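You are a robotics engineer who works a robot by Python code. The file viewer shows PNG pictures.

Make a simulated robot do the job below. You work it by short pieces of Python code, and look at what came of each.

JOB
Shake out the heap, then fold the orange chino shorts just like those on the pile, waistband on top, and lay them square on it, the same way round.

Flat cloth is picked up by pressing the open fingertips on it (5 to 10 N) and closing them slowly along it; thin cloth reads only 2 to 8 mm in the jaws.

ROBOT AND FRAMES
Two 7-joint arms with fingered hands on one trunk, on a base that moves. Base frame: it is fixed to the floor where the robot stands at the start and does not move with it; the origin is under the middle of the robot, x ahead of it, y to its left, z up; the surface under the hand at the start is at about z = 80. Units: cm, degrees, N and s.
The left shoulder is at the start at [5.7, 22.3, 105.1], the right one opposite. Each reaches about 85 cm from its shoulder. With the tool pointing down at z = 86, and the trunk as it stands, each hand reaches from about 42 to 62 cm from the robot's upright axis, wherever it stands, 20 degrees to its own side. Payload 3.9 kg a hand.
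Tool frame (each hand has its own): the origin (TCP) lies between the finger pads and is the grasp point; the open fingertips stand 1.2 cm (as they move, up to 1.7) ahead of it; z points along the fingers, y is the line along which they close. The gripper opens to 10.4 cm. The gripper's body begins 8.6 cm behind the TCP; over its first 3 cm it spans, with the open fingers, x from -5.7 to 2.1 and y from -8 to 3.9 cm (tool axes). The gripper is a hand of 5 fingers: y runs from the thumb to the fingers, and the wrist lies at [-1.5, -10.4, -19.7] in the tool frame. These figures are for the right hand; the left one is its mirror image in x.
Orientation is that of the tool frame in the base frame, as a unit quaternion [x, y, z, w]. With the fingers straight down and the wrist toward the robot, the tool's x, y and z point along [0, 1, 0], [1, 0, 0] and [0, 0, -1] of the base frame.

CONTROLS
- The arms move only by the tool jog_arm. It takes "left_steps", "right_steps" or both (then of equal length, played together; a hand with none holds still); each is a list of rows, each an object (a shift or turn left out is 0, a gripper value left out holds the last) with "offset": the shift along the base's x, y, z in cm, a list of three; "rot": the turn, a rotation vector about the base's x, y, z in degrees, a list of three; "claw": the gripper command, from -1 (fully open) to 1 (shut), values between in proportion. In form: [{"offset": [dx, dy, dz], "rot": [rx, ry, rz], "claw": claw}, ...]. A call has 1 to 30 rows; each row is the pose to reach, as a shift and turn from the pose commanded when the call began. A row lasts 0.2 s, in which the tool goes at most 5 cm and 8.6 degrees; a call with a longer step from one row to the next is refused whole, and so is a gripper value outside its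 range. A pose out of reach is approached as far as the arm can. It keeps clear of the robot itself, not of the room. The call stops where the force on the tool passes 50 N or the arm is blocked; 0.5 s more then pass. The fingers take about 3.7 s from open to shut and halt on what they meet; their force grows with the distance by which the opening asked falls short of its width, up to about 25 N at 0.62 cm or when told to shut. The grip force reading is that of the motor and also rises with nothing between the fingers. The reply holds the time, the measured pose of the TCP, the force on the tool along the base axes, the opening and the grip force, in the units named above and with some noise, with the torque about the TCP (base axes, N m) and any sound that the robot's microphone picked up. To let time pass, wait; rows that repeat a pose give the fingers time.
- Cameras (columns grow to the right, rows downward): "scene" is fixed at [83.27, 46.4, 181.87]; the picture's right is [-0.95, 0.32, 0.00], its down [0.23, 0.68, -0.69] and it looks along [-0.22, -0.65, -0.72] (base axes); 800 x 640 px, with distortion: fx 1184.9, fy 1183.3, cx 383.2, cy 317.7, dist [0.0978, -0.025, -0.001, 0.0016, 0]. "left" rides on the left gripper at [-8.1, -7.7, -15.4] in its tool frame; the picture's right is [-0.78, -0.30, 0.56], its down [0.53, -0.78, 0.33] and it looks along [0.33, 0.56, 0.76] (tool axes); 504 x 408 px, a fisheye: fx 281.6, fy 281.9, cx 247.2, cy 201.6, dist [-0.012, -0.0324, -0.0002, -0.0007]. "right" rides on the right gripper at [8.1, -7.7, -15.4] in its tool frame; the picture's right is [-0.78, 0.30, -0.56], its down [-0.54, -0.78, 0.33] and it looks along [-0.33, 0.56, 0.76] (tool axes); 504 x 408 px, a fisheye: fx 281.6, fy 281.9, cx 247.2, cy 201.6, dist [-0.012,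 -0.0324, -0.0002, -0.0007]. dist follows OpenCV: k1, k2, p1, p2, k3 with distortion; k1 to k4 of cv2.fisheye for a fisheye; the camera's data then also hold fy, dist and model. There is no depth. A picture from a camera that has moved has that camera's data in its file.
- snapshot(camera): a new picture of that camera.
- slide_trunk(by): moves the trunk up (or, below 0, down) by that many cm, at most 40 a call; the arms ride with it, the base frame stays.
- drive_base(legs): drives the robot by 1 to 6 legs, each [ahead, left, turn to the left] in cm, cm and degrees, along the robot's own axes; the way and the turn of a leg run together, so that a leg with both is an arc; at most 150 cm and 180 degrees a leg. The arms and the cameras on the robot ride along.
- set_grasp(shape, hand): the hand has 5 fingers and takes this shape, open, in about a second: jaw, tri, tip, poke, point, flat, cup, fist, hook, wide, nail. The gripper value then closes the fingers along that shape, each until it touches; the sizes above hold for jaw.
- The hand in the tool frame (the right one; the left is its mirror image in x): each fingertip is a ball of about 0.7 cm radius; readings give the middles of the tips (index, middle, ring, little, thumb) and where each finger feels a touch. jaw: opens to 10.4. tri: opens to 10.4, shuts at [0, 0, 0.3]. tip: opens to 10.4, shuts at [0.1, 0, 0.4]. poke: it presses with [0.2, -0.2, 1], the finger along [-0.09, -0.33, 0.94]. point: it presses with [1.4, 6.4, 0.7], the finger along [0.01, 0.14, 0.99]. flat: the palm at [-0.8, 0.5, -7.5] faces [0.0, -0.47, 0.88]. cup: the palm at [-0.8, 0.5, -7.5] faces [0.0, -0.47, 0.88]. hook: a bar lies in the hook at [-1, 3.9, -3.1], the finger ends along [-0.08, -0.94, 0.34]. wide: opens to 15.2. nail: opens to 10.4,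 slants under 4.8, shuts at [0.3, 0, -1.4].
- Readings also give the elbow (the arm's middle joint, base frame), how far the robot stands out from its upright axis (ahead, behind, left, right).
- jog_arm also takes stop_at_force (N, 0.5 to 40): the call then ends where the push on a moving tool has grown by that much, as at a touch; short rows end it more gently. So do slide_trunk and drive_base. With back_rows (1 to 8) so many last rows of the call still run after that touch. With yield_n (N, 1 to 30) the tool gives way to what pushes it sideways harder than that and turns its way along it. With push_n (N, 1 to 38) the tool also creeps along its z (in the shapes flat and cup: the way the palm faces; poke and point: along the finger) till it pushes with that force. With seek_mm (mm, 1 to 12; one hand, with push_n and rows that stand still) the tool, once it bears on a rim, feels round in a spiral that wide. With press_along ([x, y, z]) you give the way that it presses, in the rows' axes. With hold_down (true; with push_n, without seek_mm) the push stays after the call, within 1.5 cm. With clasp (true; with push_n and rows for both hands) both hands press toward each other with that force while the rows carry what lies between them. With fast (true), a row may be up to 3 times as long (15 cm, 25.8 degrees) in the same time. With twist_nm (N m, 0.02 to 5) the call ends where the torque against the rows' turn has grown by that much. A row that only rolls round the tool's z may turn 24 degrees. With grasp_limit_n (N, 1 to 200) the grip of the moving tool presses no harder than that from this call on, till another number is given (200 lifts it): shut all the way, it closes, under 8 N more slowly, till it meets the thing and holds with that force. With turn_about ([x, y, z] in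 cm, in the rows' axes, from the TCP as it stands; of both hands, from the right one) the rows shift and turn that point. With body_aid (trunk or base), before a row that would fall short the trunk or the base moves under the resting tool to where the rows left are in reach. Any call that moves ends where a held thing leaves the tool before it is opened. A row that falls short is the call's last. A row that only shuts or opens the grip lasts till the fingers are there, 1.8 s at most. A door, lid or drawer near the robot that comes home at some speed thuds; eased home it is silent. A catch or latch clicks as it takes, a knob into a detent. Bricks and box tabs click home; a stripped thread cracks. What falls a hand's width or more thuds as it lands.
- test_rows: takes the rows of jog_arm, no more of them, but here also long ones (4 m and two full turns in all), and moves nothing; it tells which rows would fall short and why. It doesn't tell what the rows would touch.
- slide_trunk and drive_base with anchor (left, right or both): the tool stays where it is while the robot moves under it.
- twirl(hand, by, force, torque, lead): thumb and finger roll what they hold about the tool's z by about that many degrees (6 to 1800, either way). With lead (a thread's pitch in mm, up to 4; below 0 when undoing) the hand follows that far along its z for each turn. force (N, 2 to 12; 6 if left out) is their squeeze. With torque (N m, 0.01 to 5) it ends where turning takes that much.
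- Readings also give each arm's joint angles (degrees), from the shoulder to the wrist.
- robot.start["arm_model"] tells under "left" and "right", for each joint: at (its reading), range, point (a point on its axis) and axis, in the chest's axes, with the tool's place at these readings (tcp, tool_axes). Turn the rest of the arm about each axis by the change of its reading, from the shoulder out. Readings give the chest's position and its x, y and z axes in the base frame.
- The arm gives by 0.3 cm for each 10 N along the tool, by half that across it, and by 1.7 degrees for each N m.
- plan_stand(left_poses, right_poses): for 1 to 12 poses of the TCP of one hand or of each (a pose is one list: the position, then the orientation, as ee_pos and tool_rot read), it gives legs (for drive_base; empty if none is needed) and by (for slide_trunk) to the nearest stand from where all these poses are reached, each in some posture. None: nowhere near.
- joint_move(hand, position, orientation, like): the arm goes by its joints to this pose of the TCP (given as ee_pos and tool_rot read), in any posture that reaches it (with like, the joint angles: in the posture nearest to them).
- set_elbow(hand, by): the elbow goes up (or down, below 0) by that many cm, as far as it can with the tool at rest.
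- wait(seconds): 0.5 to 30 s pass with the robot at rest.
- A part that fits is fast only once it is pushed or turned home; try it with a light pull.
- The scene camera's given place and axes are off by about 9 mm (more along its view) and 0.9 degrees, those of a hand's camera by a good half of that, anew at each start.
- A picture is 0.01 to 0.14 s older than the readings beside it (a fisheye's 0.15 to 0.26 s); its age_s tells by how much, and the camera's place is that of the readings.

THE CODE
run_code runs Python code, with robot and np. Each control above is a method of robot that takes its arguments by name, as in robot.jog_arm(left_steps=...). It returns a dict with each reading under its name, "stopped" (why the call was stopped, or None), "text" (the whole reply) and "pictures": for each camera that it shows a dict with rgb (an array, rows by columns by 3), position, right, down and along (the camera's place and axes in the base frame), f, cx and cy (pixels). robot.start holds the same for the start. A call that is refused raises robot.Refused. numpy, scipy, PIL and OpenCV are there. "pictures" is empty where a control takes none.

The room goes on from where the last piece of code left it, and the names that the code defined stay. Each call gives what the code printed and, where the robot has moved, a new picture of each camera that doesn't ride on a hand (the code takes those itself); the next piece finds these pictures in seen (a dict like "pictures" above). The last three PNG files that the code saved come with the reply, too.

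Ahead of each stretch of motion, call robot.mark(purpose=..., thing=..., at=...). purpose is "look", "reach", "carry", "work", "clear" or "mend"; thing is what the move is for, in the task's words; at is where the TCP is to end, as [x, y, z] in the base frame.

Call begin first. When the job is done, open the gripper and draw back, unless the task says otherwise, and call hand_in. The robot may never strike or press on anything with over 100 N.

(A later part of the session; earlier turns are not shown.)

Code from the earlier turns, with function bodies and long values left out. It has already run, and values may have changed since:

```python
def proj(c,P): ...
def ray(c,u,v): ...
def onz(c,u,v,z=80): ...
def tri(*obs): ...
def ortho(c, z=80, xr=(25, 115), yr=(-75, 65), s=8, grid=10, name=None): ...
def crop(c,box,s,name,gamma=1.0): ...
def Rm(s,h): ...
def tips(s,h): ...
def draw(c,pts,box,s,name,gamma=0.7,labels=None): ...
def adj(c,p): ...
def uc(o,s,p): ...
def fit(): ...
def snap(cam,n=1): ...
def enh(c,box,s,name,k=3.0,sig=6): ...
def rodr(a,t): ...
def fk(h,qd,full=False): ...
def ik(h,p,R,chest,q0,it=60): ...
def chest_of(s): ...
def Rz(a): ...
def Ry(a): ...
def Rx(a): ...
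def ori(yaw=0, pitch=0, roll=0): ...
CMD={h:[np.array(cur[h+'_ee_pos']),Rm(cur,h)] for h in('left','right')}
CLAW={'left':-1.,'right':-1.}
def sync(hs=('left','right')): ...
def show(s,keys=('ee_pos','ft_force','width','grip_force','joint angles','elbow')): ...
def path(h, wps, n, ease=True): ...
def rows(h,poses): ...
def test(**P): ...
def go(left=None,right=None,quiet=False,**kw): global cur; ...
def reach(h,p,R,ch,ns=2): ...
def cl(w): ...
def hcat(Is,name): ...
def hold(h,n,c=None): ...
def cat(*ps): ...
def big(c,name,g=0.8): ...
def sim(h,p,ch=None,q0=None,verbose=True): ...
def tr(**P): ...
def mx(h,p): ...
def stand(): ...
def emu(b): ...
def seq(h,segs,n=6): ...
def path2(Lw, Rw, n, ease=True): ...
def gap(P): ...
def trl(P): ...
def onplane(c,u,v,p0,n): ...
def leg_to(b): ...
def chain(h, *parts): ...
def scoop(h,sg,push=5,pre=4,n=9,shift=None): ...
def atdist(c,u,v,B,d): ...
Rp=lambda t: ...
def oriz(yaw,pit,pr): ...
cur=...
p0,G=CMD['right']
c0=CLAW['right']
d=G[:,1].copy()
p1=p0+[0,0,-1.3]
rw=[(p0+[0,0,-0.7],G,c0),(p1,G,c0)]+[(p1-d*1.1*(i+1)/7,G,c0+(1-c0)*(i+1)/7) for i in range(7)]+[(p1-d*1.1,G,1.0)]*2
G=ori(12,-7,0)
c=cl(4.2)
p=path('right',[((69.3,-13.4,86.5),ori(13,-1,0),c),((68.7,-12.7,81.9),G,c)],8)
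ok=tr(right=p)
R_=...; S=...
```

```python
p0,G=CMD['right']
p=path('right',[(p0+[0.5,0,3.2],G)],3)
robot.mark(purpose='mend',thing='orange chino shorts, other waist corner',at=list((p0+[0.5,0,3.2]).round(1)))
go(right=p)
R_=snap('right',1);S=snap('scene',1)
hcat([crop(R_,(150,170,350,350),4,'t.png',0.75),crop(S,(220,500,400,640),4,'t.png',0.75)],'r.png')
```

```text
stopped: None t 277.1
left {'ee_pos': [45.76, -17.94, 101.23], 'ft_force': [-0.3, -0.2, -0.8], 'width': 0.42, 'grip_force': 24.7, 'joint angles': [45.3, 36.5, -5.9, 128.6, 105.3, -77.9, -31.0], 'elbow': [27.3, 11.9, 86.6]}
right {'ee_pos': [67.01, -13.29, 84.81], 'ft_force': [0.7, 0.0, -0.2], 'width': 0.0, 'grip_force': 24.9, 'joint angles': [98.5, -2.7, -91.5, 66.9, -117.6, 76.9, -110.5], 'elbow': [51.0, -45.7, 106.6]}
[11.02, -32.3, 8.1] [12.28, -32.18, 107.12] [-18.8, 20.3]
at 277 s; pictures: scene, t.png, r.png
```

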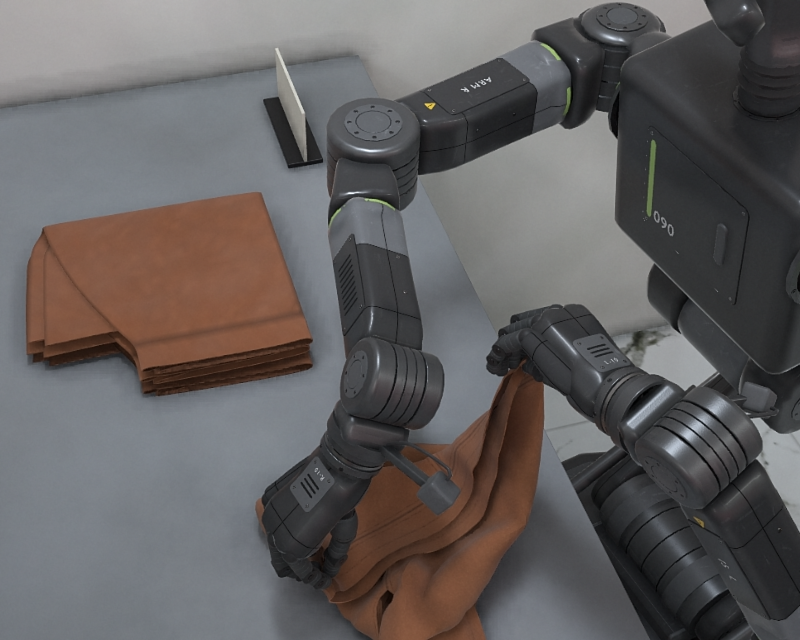

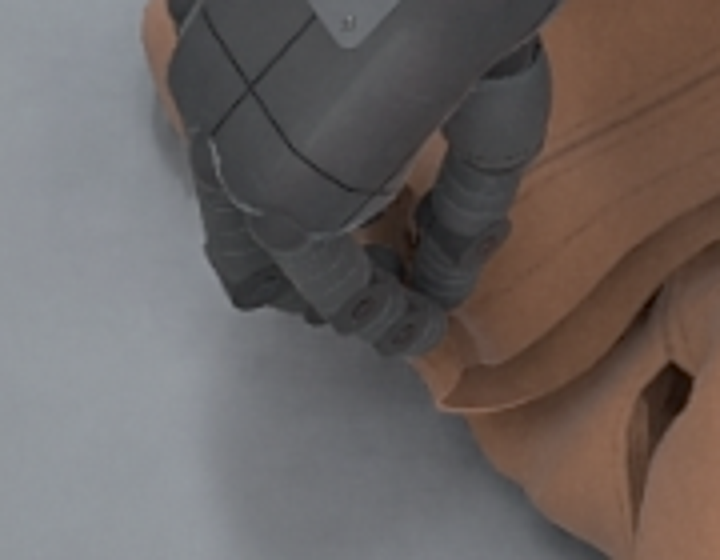

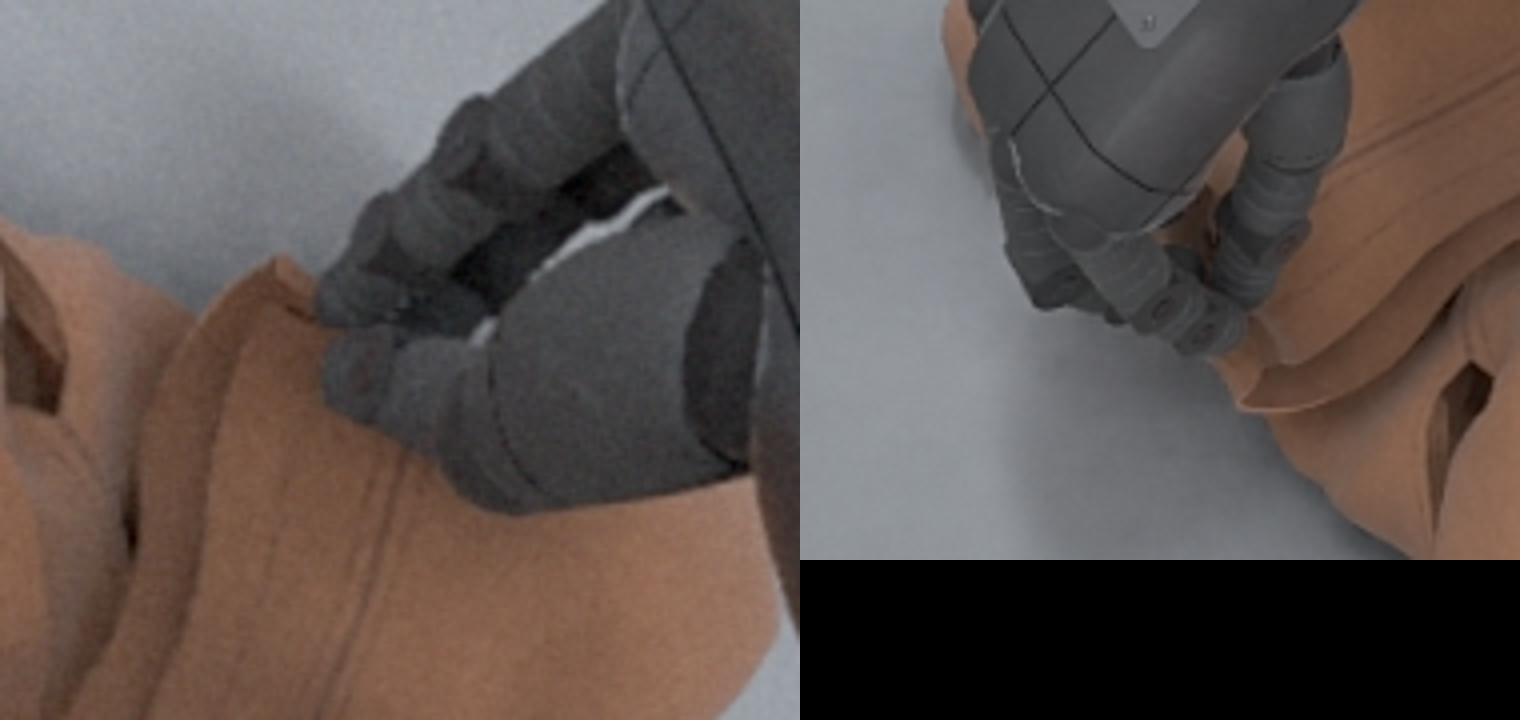

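```python
P=path2([((47,-19,107),ori(-87,30,22)),((49.5,-23,120),ori(-86,24,30)),((52,-29.5,137),ori(-85,15,40))],
        [((72,-16,98),ori(9,12,0)),((80,-25,119),ori(2,35,0)),((84.3,-34,139),ori(-4,55,0))],20)
print(mx('left',P['left']),mx('right',P['right']),gap(P).round(1));sim('left',P['left']);sim('right',P['right']);ok=trl(P)
if ok:
    robot.mark(purpose='mend',thing='orange chino shorts',at=[84.3,-34,139])
    go(**P)
    S=snap('scene',1);R_=snap('right');L=snap('left')
    hcat([crop(L,(0,0,504,408),2,'t.png',0.7),crop(R_,(0,0,504,408),2,'t.png',0.7)],'r.png')
```

```text
(np.float64(2.6642635147291003), np.float64(2.32718088504177)) (np.float64(4.118391040129064), np.float64(4.055466977934192)) [26.6 26.5 26.4 26.5 26.6 26.8 27.2 27.8 28.5 29.2 30.  30.6 31.1 31.5 31.9 32.2 32.4 32.5 32.6 32.7]
   left [127.   9. -34.  79.  85. -93. -21.] err 0.0 elbow [ 40.  -1. 124.] wrist [ 39. -16. 150.]
   right [ 135.   11.  -87.   50. -141.   62. -123.] err 0.0 elbow [ 46. -54. 126.] wrist [ 62. -34. 142.]
   every row is in reach
stopped: None t 282.4
left {'ee_pos': [51.82, -29.54, 137.21], 'ft_force': [0.2, -0.3, -1.1], 'width': 0.42, 'grip_force': 25.1, 'joint angles': [129.3, 11.6, -37.0, 78.7, 88.6, -90.5, -20.5], 'elbow': [38.8, -0.5, 124.3]}
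right {'ee_pos': [84.29, -34.07, 138.83], 'ft_force': [-0.3, 0.2, -1.4], 'width': 0.0, 'grip_force': 25.0, 'joint angles': [135.8, 10.6, -87.6, 50.1, -140.8, 62.5, -122.7], 'elbow': [45.4, -54.2, 126.2]}
[11.02, -32.3, 8.1] [12.4, -32.34, 106.97] [-18.8, 20.3]
at 284 s; pictures: scene, t.png
```

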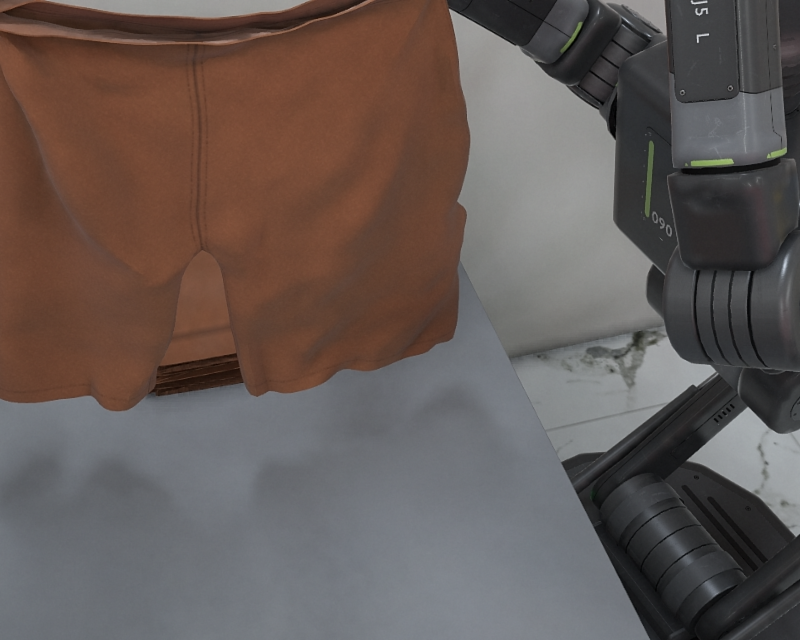

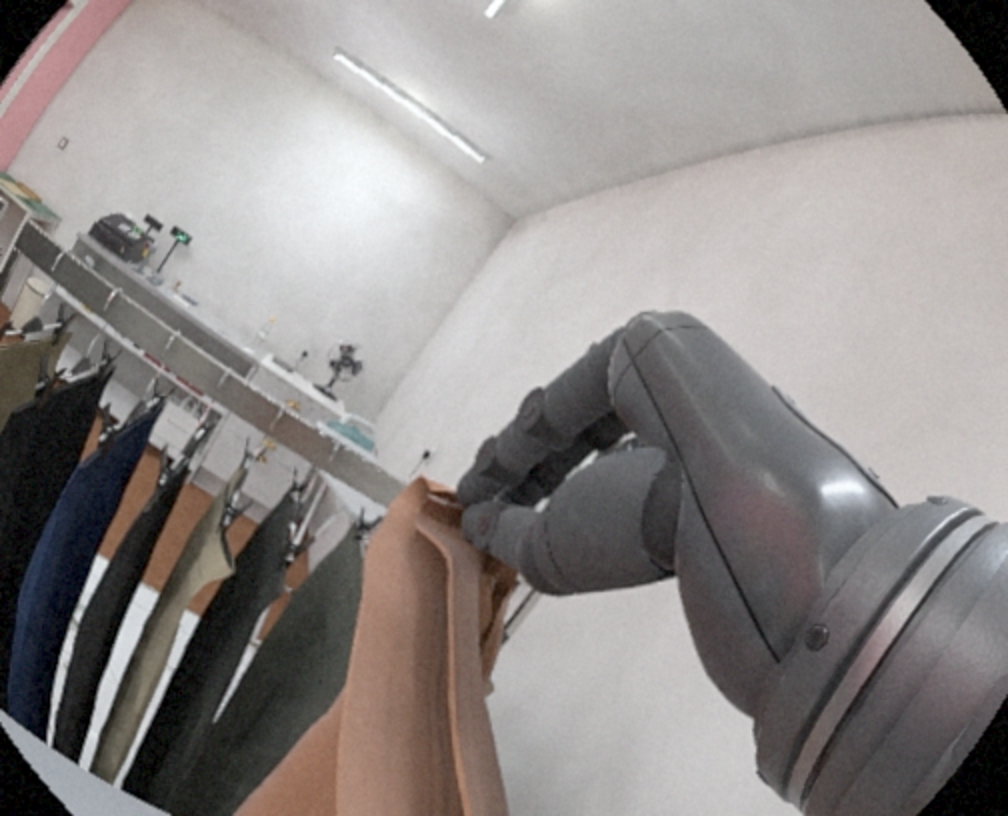

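```python
show(cur);print(CMD['left'][0],CMD['right'][0],CLAW)
S=snap('scene',1);R_=snap('right');L=snap('left')
hcat([crop(L,(0,0,504,408),2,'t.png',0.7),crop(R_,(0,0,504,408),2,'t.png',0.7)],'r.png')
crop(S,(0,0,520,440),3,'s.png',0.7)
# plane through the hands
pl,pr=np.array(cur['left_ee_pos']),np.array(cur['right_ee_pos'])
n=np.cross(pr-pl,[0,0,1]);n/=np.linalg.norm(n)
def onpl(c,u,v):
    w=ray(c,u,v);return c['position']+w*((pl-c['position'])@n)/(w@n)
for u,v in[(195,40),(202,250),(125,408),(255,394),(455,337),(0,400),(466,210)]: print((u,v),onpl(S,u,v).round(1))
```

```text
stopped: None t 282.4
left {'ee_pos': [51.82, -29.54, 137.21], 'ft_force': [0.2, -0.3, -1.1], 'width': 0.42, 'grip_force': 25.1, 'joint angles': [129.3, 11.6, -37.0, 78.7, 88.6, -90.5, -20.5], 'elbow': [38.8, -0.5, 124.3]}
right {'ee_pos': [84.29, -34.07, 138.83], 'ft_force': [-0.3, 0.2, -1.4], 'width': 0.0, 'grip_force': 25.0, 'joint angles': [135.8, 10.6, -87.6, 50.1, -140.8, 62.5, -122.7], 'elbow': [45.4, -54.2, 126.2]}
[11.02, -32.3, 8.1] [12.4, -32.34, 106.97] [-18.8, 20.3]
[ 52.  -29.5 137. ] [ 84.3 -34.  139. ] {'left': 1.0, 'right': 1.0}
(195, 40) [ 70.1 -32.1 132. ]
(202, 250) [ 71.7 -32.3 110.8]
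(125, 408) [ 81.1 -33.6  91.2]
(255, 394) [ 68.4 -31.9  90.5]
(455, 337) [ 47.9 -29.   94.8]
(0, 400) [ 92.1 -35.2  95. ]
(466, 210) [ 47.8 -29.  111.6]
at 287 s; pictures: t.png, s.png
```

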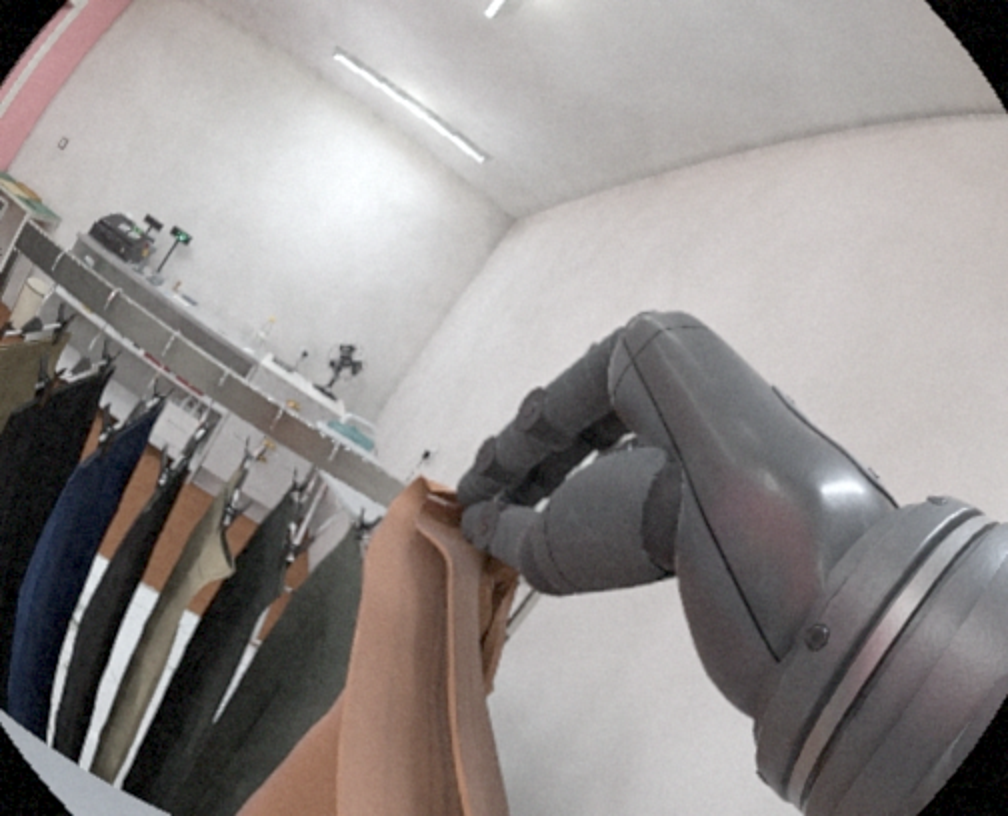

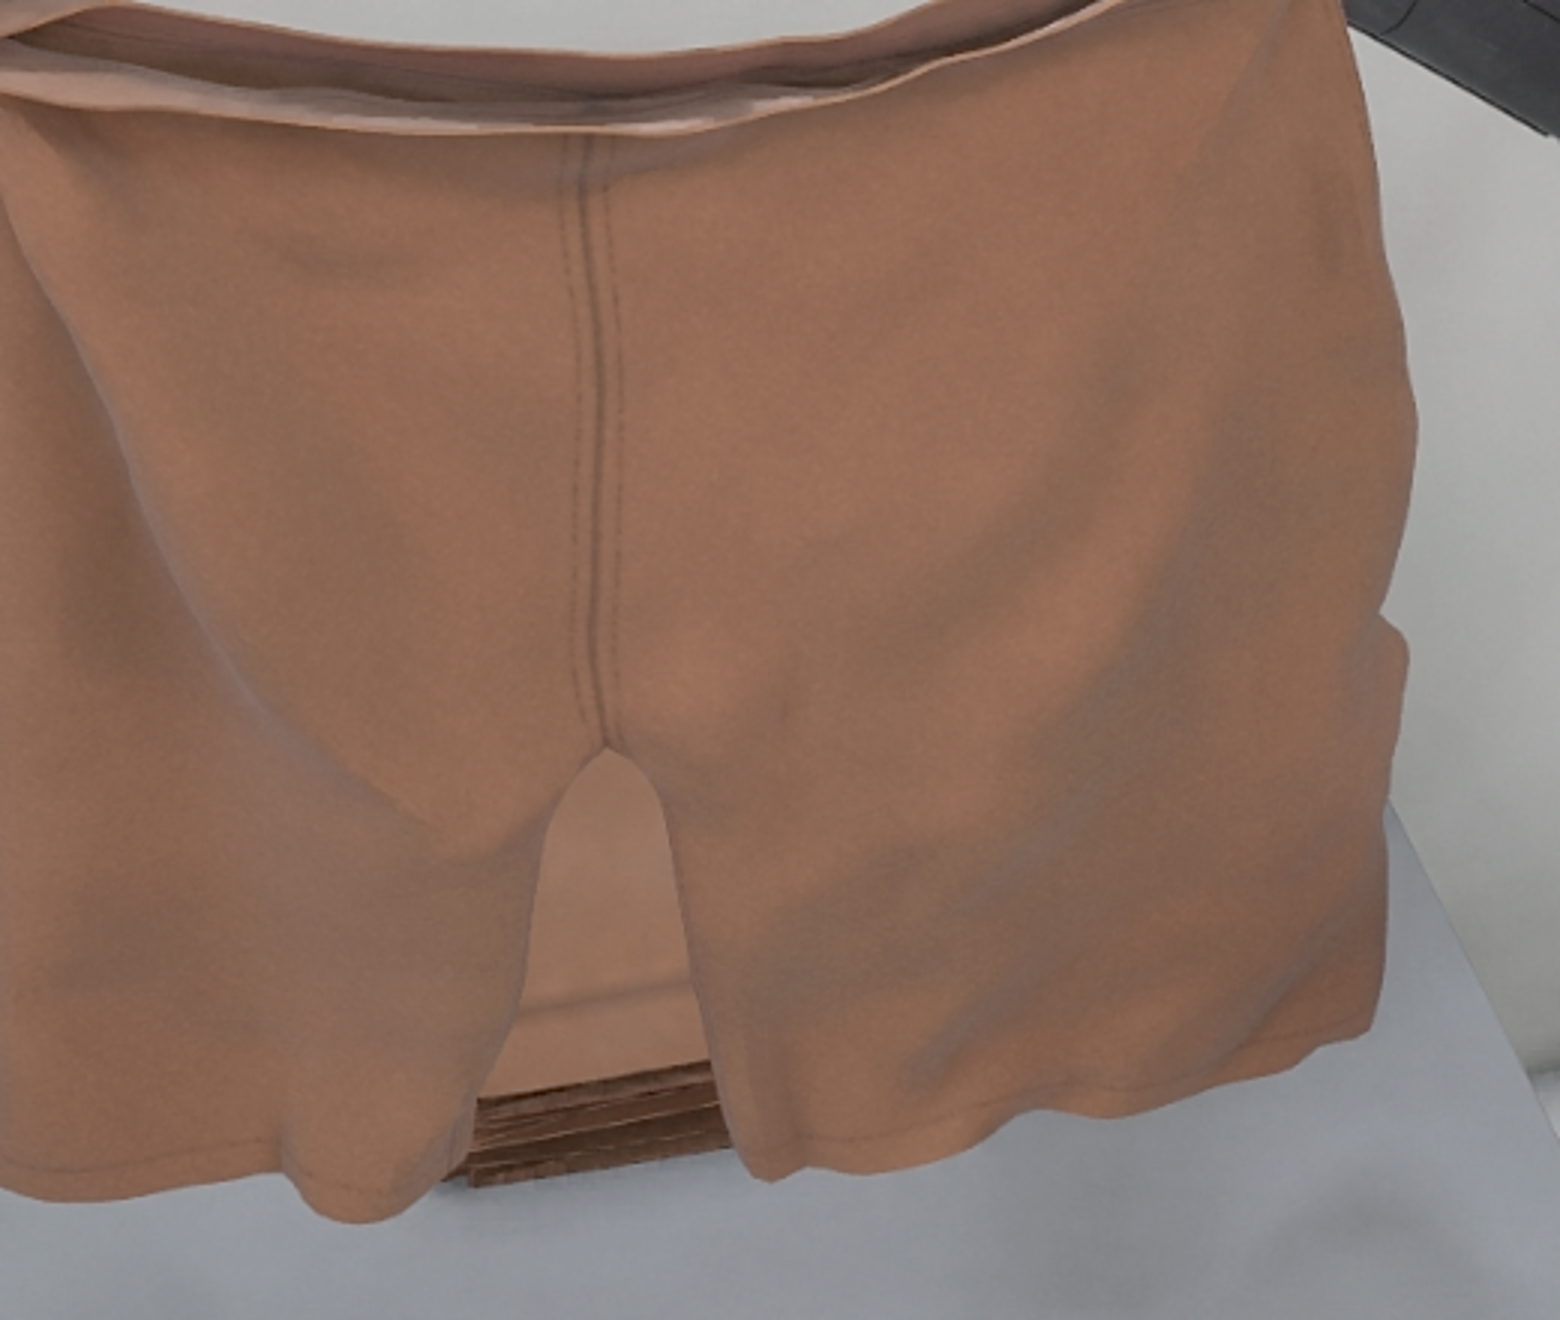

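```python
crop(L,(0,0,504,408),3,'l.png',0.7)
print(L['position'],L['along'])
```

```text
[ 34.41 -21.48 141.64] [ 0.79 -0.57 -0.23]
at 287 s; pictures: l.png
```

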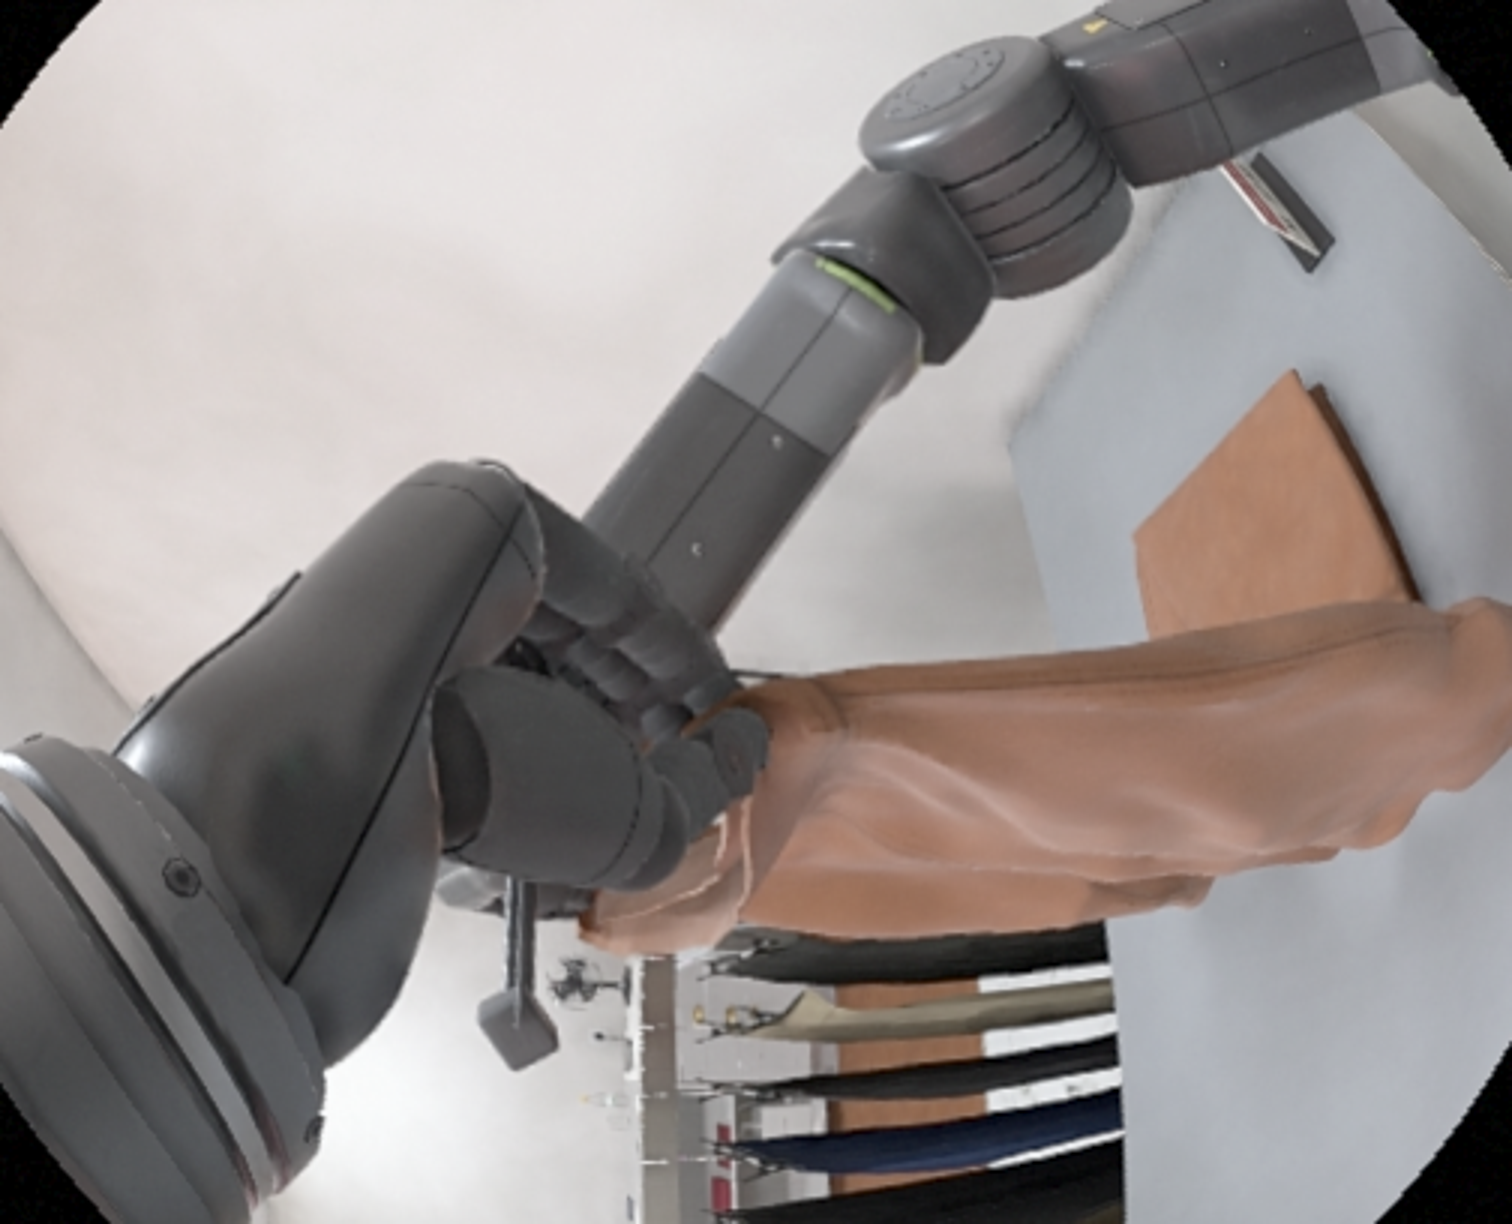

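```python
PA=path2([((50.8,-40,133),ori(-85,15,40))],[((84.5,-41,135),ori(0,55,0))],7,ease=1.0)
sv={h:list(CMD[h]) for h in CMD}
for h in PA: CMD[h]=[PA[h][-1][0],PA[h][-1][1]]
PB=path2([((50.8,-36,125.5),ori(-85,15,38)),((50.8,-16,107.5),ori(-70,12,22))],[((84.6,-36,128),ori(2,53,0)),((84.6,-15.5,109.5),ori(10,45,0))],16)
for h in sv: CMD[h]=sv[h]
P={h:PA[h]+PB[h] for h in PA}
print(mx('left',P['left']),mx('right',P['right']),gap(P).round(1));sim('left',P['left']);sim('right',P['right']);ok=trl(P)
if ok:
    robot.mark(purpose='work',thing='orange chino shorts, lay flat',at=[84.6,-15.5,109.5])
    go(**P)
    S=snap('scene',1)
```

```text
(np.float64(3.1749228791409583), np.float64(2.1328700462649404)) (np.float64(3.029346380480249), np.float64(1.2432120987174315)) [32.7 32.8 33.  33.3 33.6 33.8 33.8 33.8 33.8 33.9 33.9 33.9 33.9 33.9 33.9 33.9 33.9 33.9 33.9 33.9 33.9 33.9 33.9]
   left [ 87.  45. -35. 125.  91. -83.  -7.] err 0.0 elbow [ 33.  16. 103.] wrist [ 40.  -5. 124.]
   right [ 112.    1.  -94.   61. -155.   59.  -99.] err 0.0 elbow [ 51. -48. 114.] wrist [ 64. -21. 116.]
   every row is in reach
stopped: None t 292.3
left {'ee_pos': [50.55, -15.85, 107.72], 'ft_force': [1.3, -0.5, -0.8], 'width': 0.41, 'grip_force': 25.3, 'joint angles': [87.8, 47.1, -37.0, 125.2, 92.0, -81.0, -7.1], 'elbow': [32.3, 16.5, 104.0]}
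right {'ee_pos': [84.5, -15.52, 109.38], 'ft_force': [-1.0, 0.0, -0.7], 'width': 0.0, 'grip_force': 24.4, 'joint angles': [113.4, 1.3, -96.9, 61.8, -153.5, 58.8, -96.6], 'elbow': [50.4, -48.11, 114.9]}
[11.02, -32.29, 8.1] [12.29, -32.18, 107.17] [-18.8, 20.3]
at 293 s; pictures: scene
```

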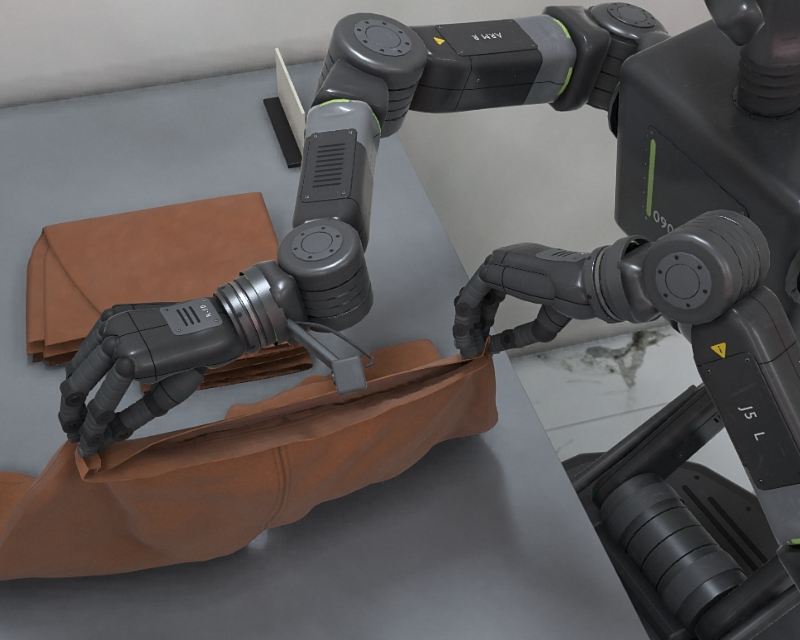

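```python
robot.mark(purpose='work',thing='orange chino shorts, lay flat',at=[84.6,12,83])
cur=robot.drive_base(legs=[leg_to([10,-13,12])],anchor='both');sync();show(cur)
P=path2([((50.8,-2,94),ori(-48,9,5)),((50.8,9.5,84),ori(-30,5,-8))],[((84.7,-0.5,94),ori(18,40,0)),((84.7,11,83.2),ori(25,33,0))],14)
print(mx('left',P['left']),mx('right',P['right']),gap(P).round(1));sim('left',P['left']);sim('right',P['right']);ok=trl(P)
```

```text
stopped: None t 298.3
left {'ee_pos': [50.65, -16.16, 107.67], 'ft_force': [1.5, -0.5, -0.8], 'width': 0.41, 'grip_force': 25.0, 'joint angles': [99.9, 11.1, -56.1, 114.6, 69.9, -81.1, 13.5], 'elbow': [40.8, 20.9, 108.6]}
right {'ee_pos': [84.6, -15.64, 109.33], 'ft_force': [-0.9, -0.3, -1.0], 'width': 0.0, 'grip_force': 24.7, 'joint angles': [115.8, 38.8, -98.3, 91.4, -155.1, 54.7, -98.6], 'elbow': [48.7, -47.2, 114.4]}
[10.12, -13.37, 12.2] [11.28, -13.24, 107.16] [-18.9, 20.2]
(np.float64(3.3438417437215384), np.float64(4.5592542065786)) (np.float64(3.567030062933374), np.float64(2.1260887630417376)) [34.  34.  34.  33.9 33.9 33.9 33.9 33.9 33.9 33.9 33.9 33.9 33.9 33.9]
   left [ 60.  56. -52. 122.  70. -62.  18.] err 0.0 elbow [20. 39. 95.] wrist [ 42.  19. 102.]
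   right [  97.   -9. -126.   38. -151.   27.  -80.] err 0.0 elbow [ 50. -21. 105.] wrist [68.  1. 94.]
   every row is in reach
at 299 s; pictures: scene
```

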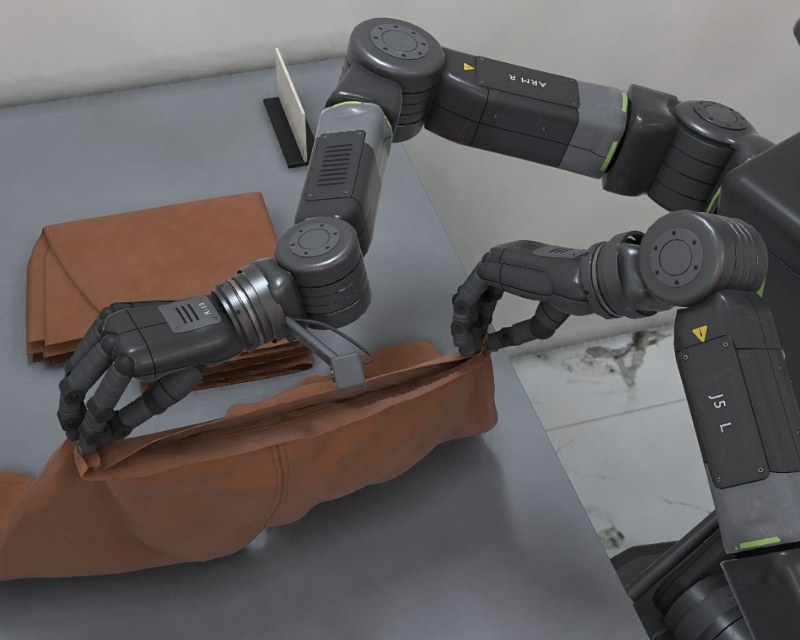

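```python
robot.mark(purpose='work',thing='orange chino shorts, lay flat',at=[84.7,11,83.2])
go(**P)
S=snap('scene',2);R_=snap('right',2);L=snap('left',2)
hcat([crop(L,(0,0,504,408),2,'t.png',0.7).resize((756,612)),crop(R_,(0,0,504,408),2,'t.png',0.7).resize((756,612))],'r.png')
hcat([ortho(S,80.7,(35,100),(-45,20),11,5),ortho(L,80.7,(35,100),(-45,20),11,5)],'o.png')
```

```text
stopped: None t 302.6
left {'ee_pos': [50.83, 9.51, 83.96], 'ft_force': [1.2, -0.5, -0.6], 'width': 0.41, 'grip_force': 25.3, 'joint angles': [59.7, 55.8, -51.5, 122.6, 70.1, -62.7, 18.2], 'elbow': [20.3, 38.5, 95.3]}
right {'ee_pos': [84.73, 11.18, 83.22], 'ft_force': [-0.8, -0.5, -0.2], 'width': 0.0, 'grip_force': 25.2, 'joint angles': [90.6, -6.2, -105.2, 38.0, -160.1, 30.6, -93.6], 'elbow': [49.7, -22.0, 101.7]}
[10.12, -13.38, 12.2] [11.2, -12.96, 107.16] [-18.9, 20.2]
at 303 s; pictures: scene, t.png, r.png, o.png
```

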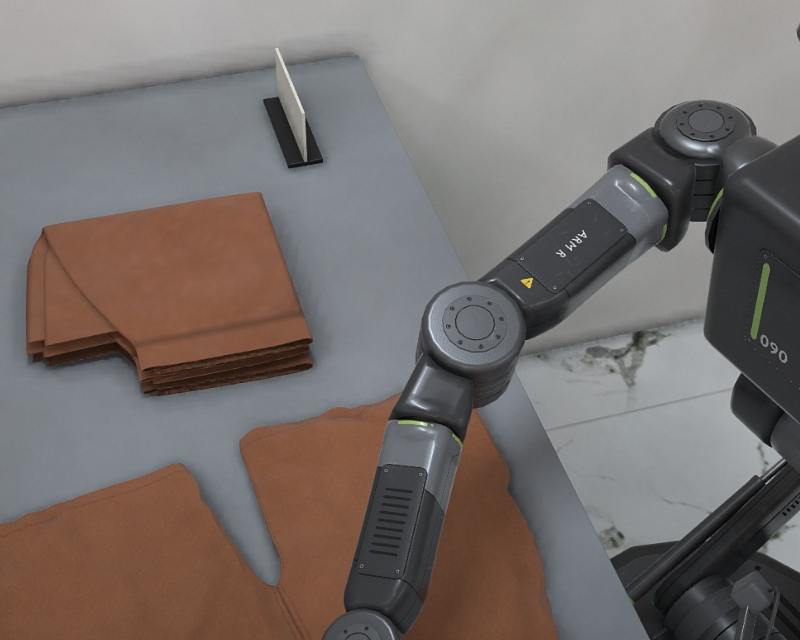

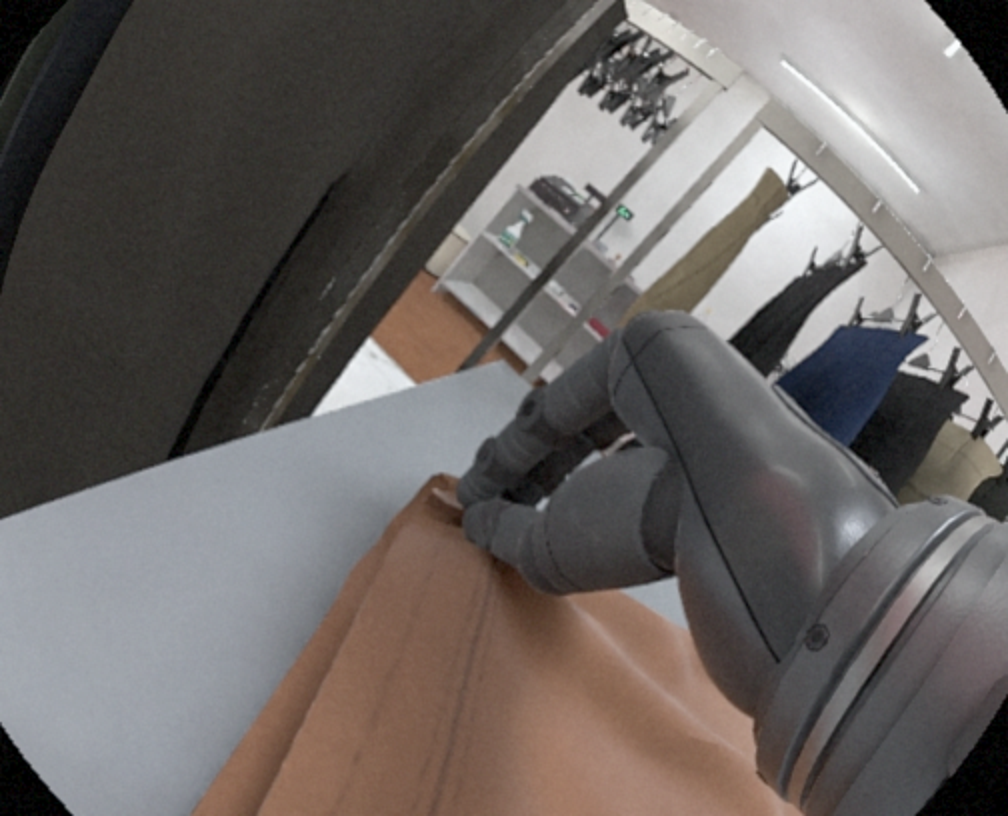

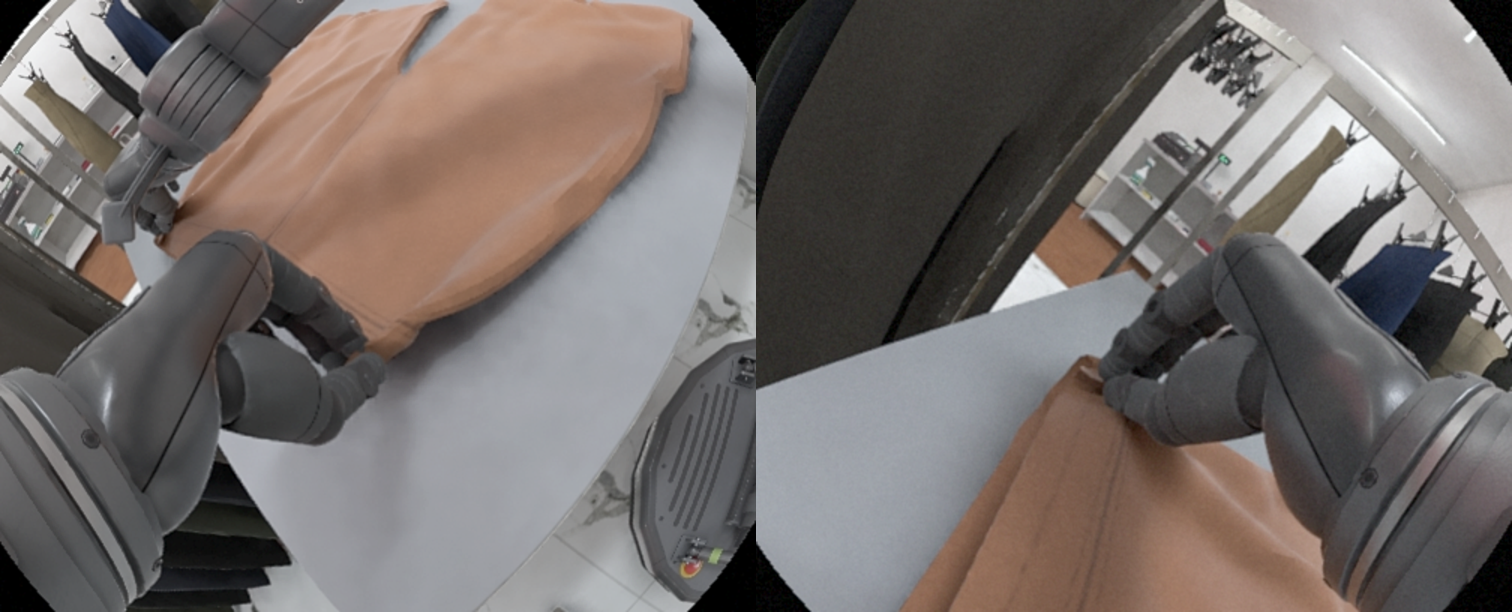

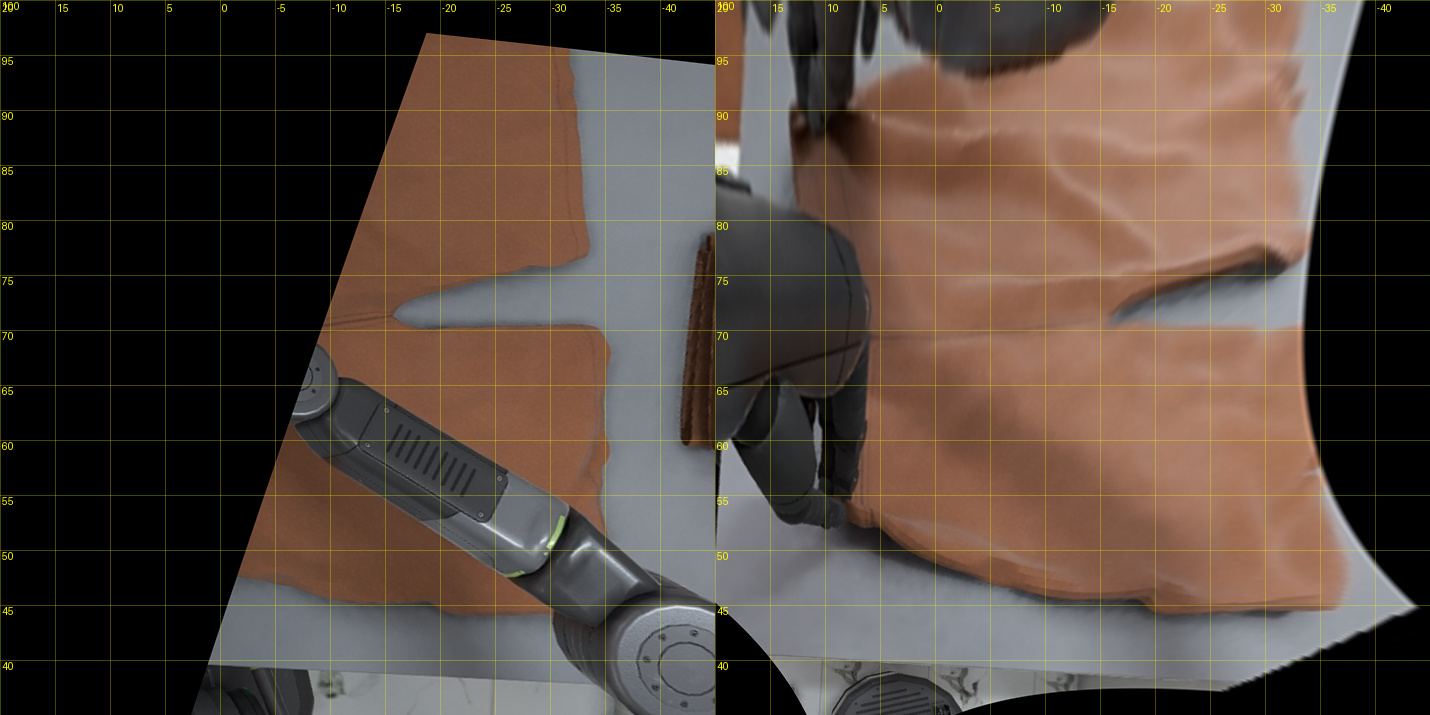

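```python
p0,G=CMD['right'];c=cl(3.5)
p1=p0+[0.4,0,-0.8]
p=chain('right',('rows',[(p0+[0.2,0,-0.4],G,1.0),(p1,G,0.8),(p1,G,c),(p1,G,c)]),('path',[((84.5,9,88),ori(24,31,0),c),((80,-4,99),ori(18,20,0),c),((72,-16,103),ori(16,10,0),c)],11))
print(mx('right',p));sim('right',p)
if tr(right=p):
    robot.mark(purpose='clear',thing='orange chino shorts, far waist corner',at=[72,-16,103])
    go(right=p)
    S=snap('scene',2);R_=snap('right',3);L=snap('left',2)
    hcat([crop(L,(0,0,504,408),2,'t.png',0.7).resize((756,612)),crop(R_,(0,0,504,408),2,'t.png',0.7).resize((756,612))],'r.png')
    hcat([ortho(S,80.7,(38,108),(-45,20),11,5),ortho(R_,80.7,(38,108),(-45,20),11,5)],'o.png')
```

```text
(np.float64(4.872422568066831), np.float64(3.353203258168888))
   right [ 124.   42. -100.   99. -109.   67. -120.] err 0.0 elbow [ 47. -49. 118.] wrist [ 59. -21. 121.]
   every row is in reach
stopped: None t 306.8
left {'ee_pos': [50.85, 9.46, 83.96], 'ft_force': [0.2, -0.4, -0.7], 'width': 0.42, 'grip_force': 25.2, 'joint angles': [59.7, 55.8, -51.5, 122.5, 70.3, -62.7, 18.1], 'elbow': [20.3, 38.49, 95.2]}
right {'ee_pos': [72.1, -15.9, 103.03], 'ft_force': [0.7, 0.2, -0.4], 'width': 3.53, 'grip_force': 0.1, 'joint angles': [119.4, 41.6, -92.7, 99.4, -112.2, 71.5, -121.1], 'elbow': [47.5, -48.8, 115.7]}
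[10.12, -13.38, 12.2] [11.19, -13.1, 107.11] [-18.9, 20.2]
at 307 s; pictures: scene, t.png, r.png, o.png
```

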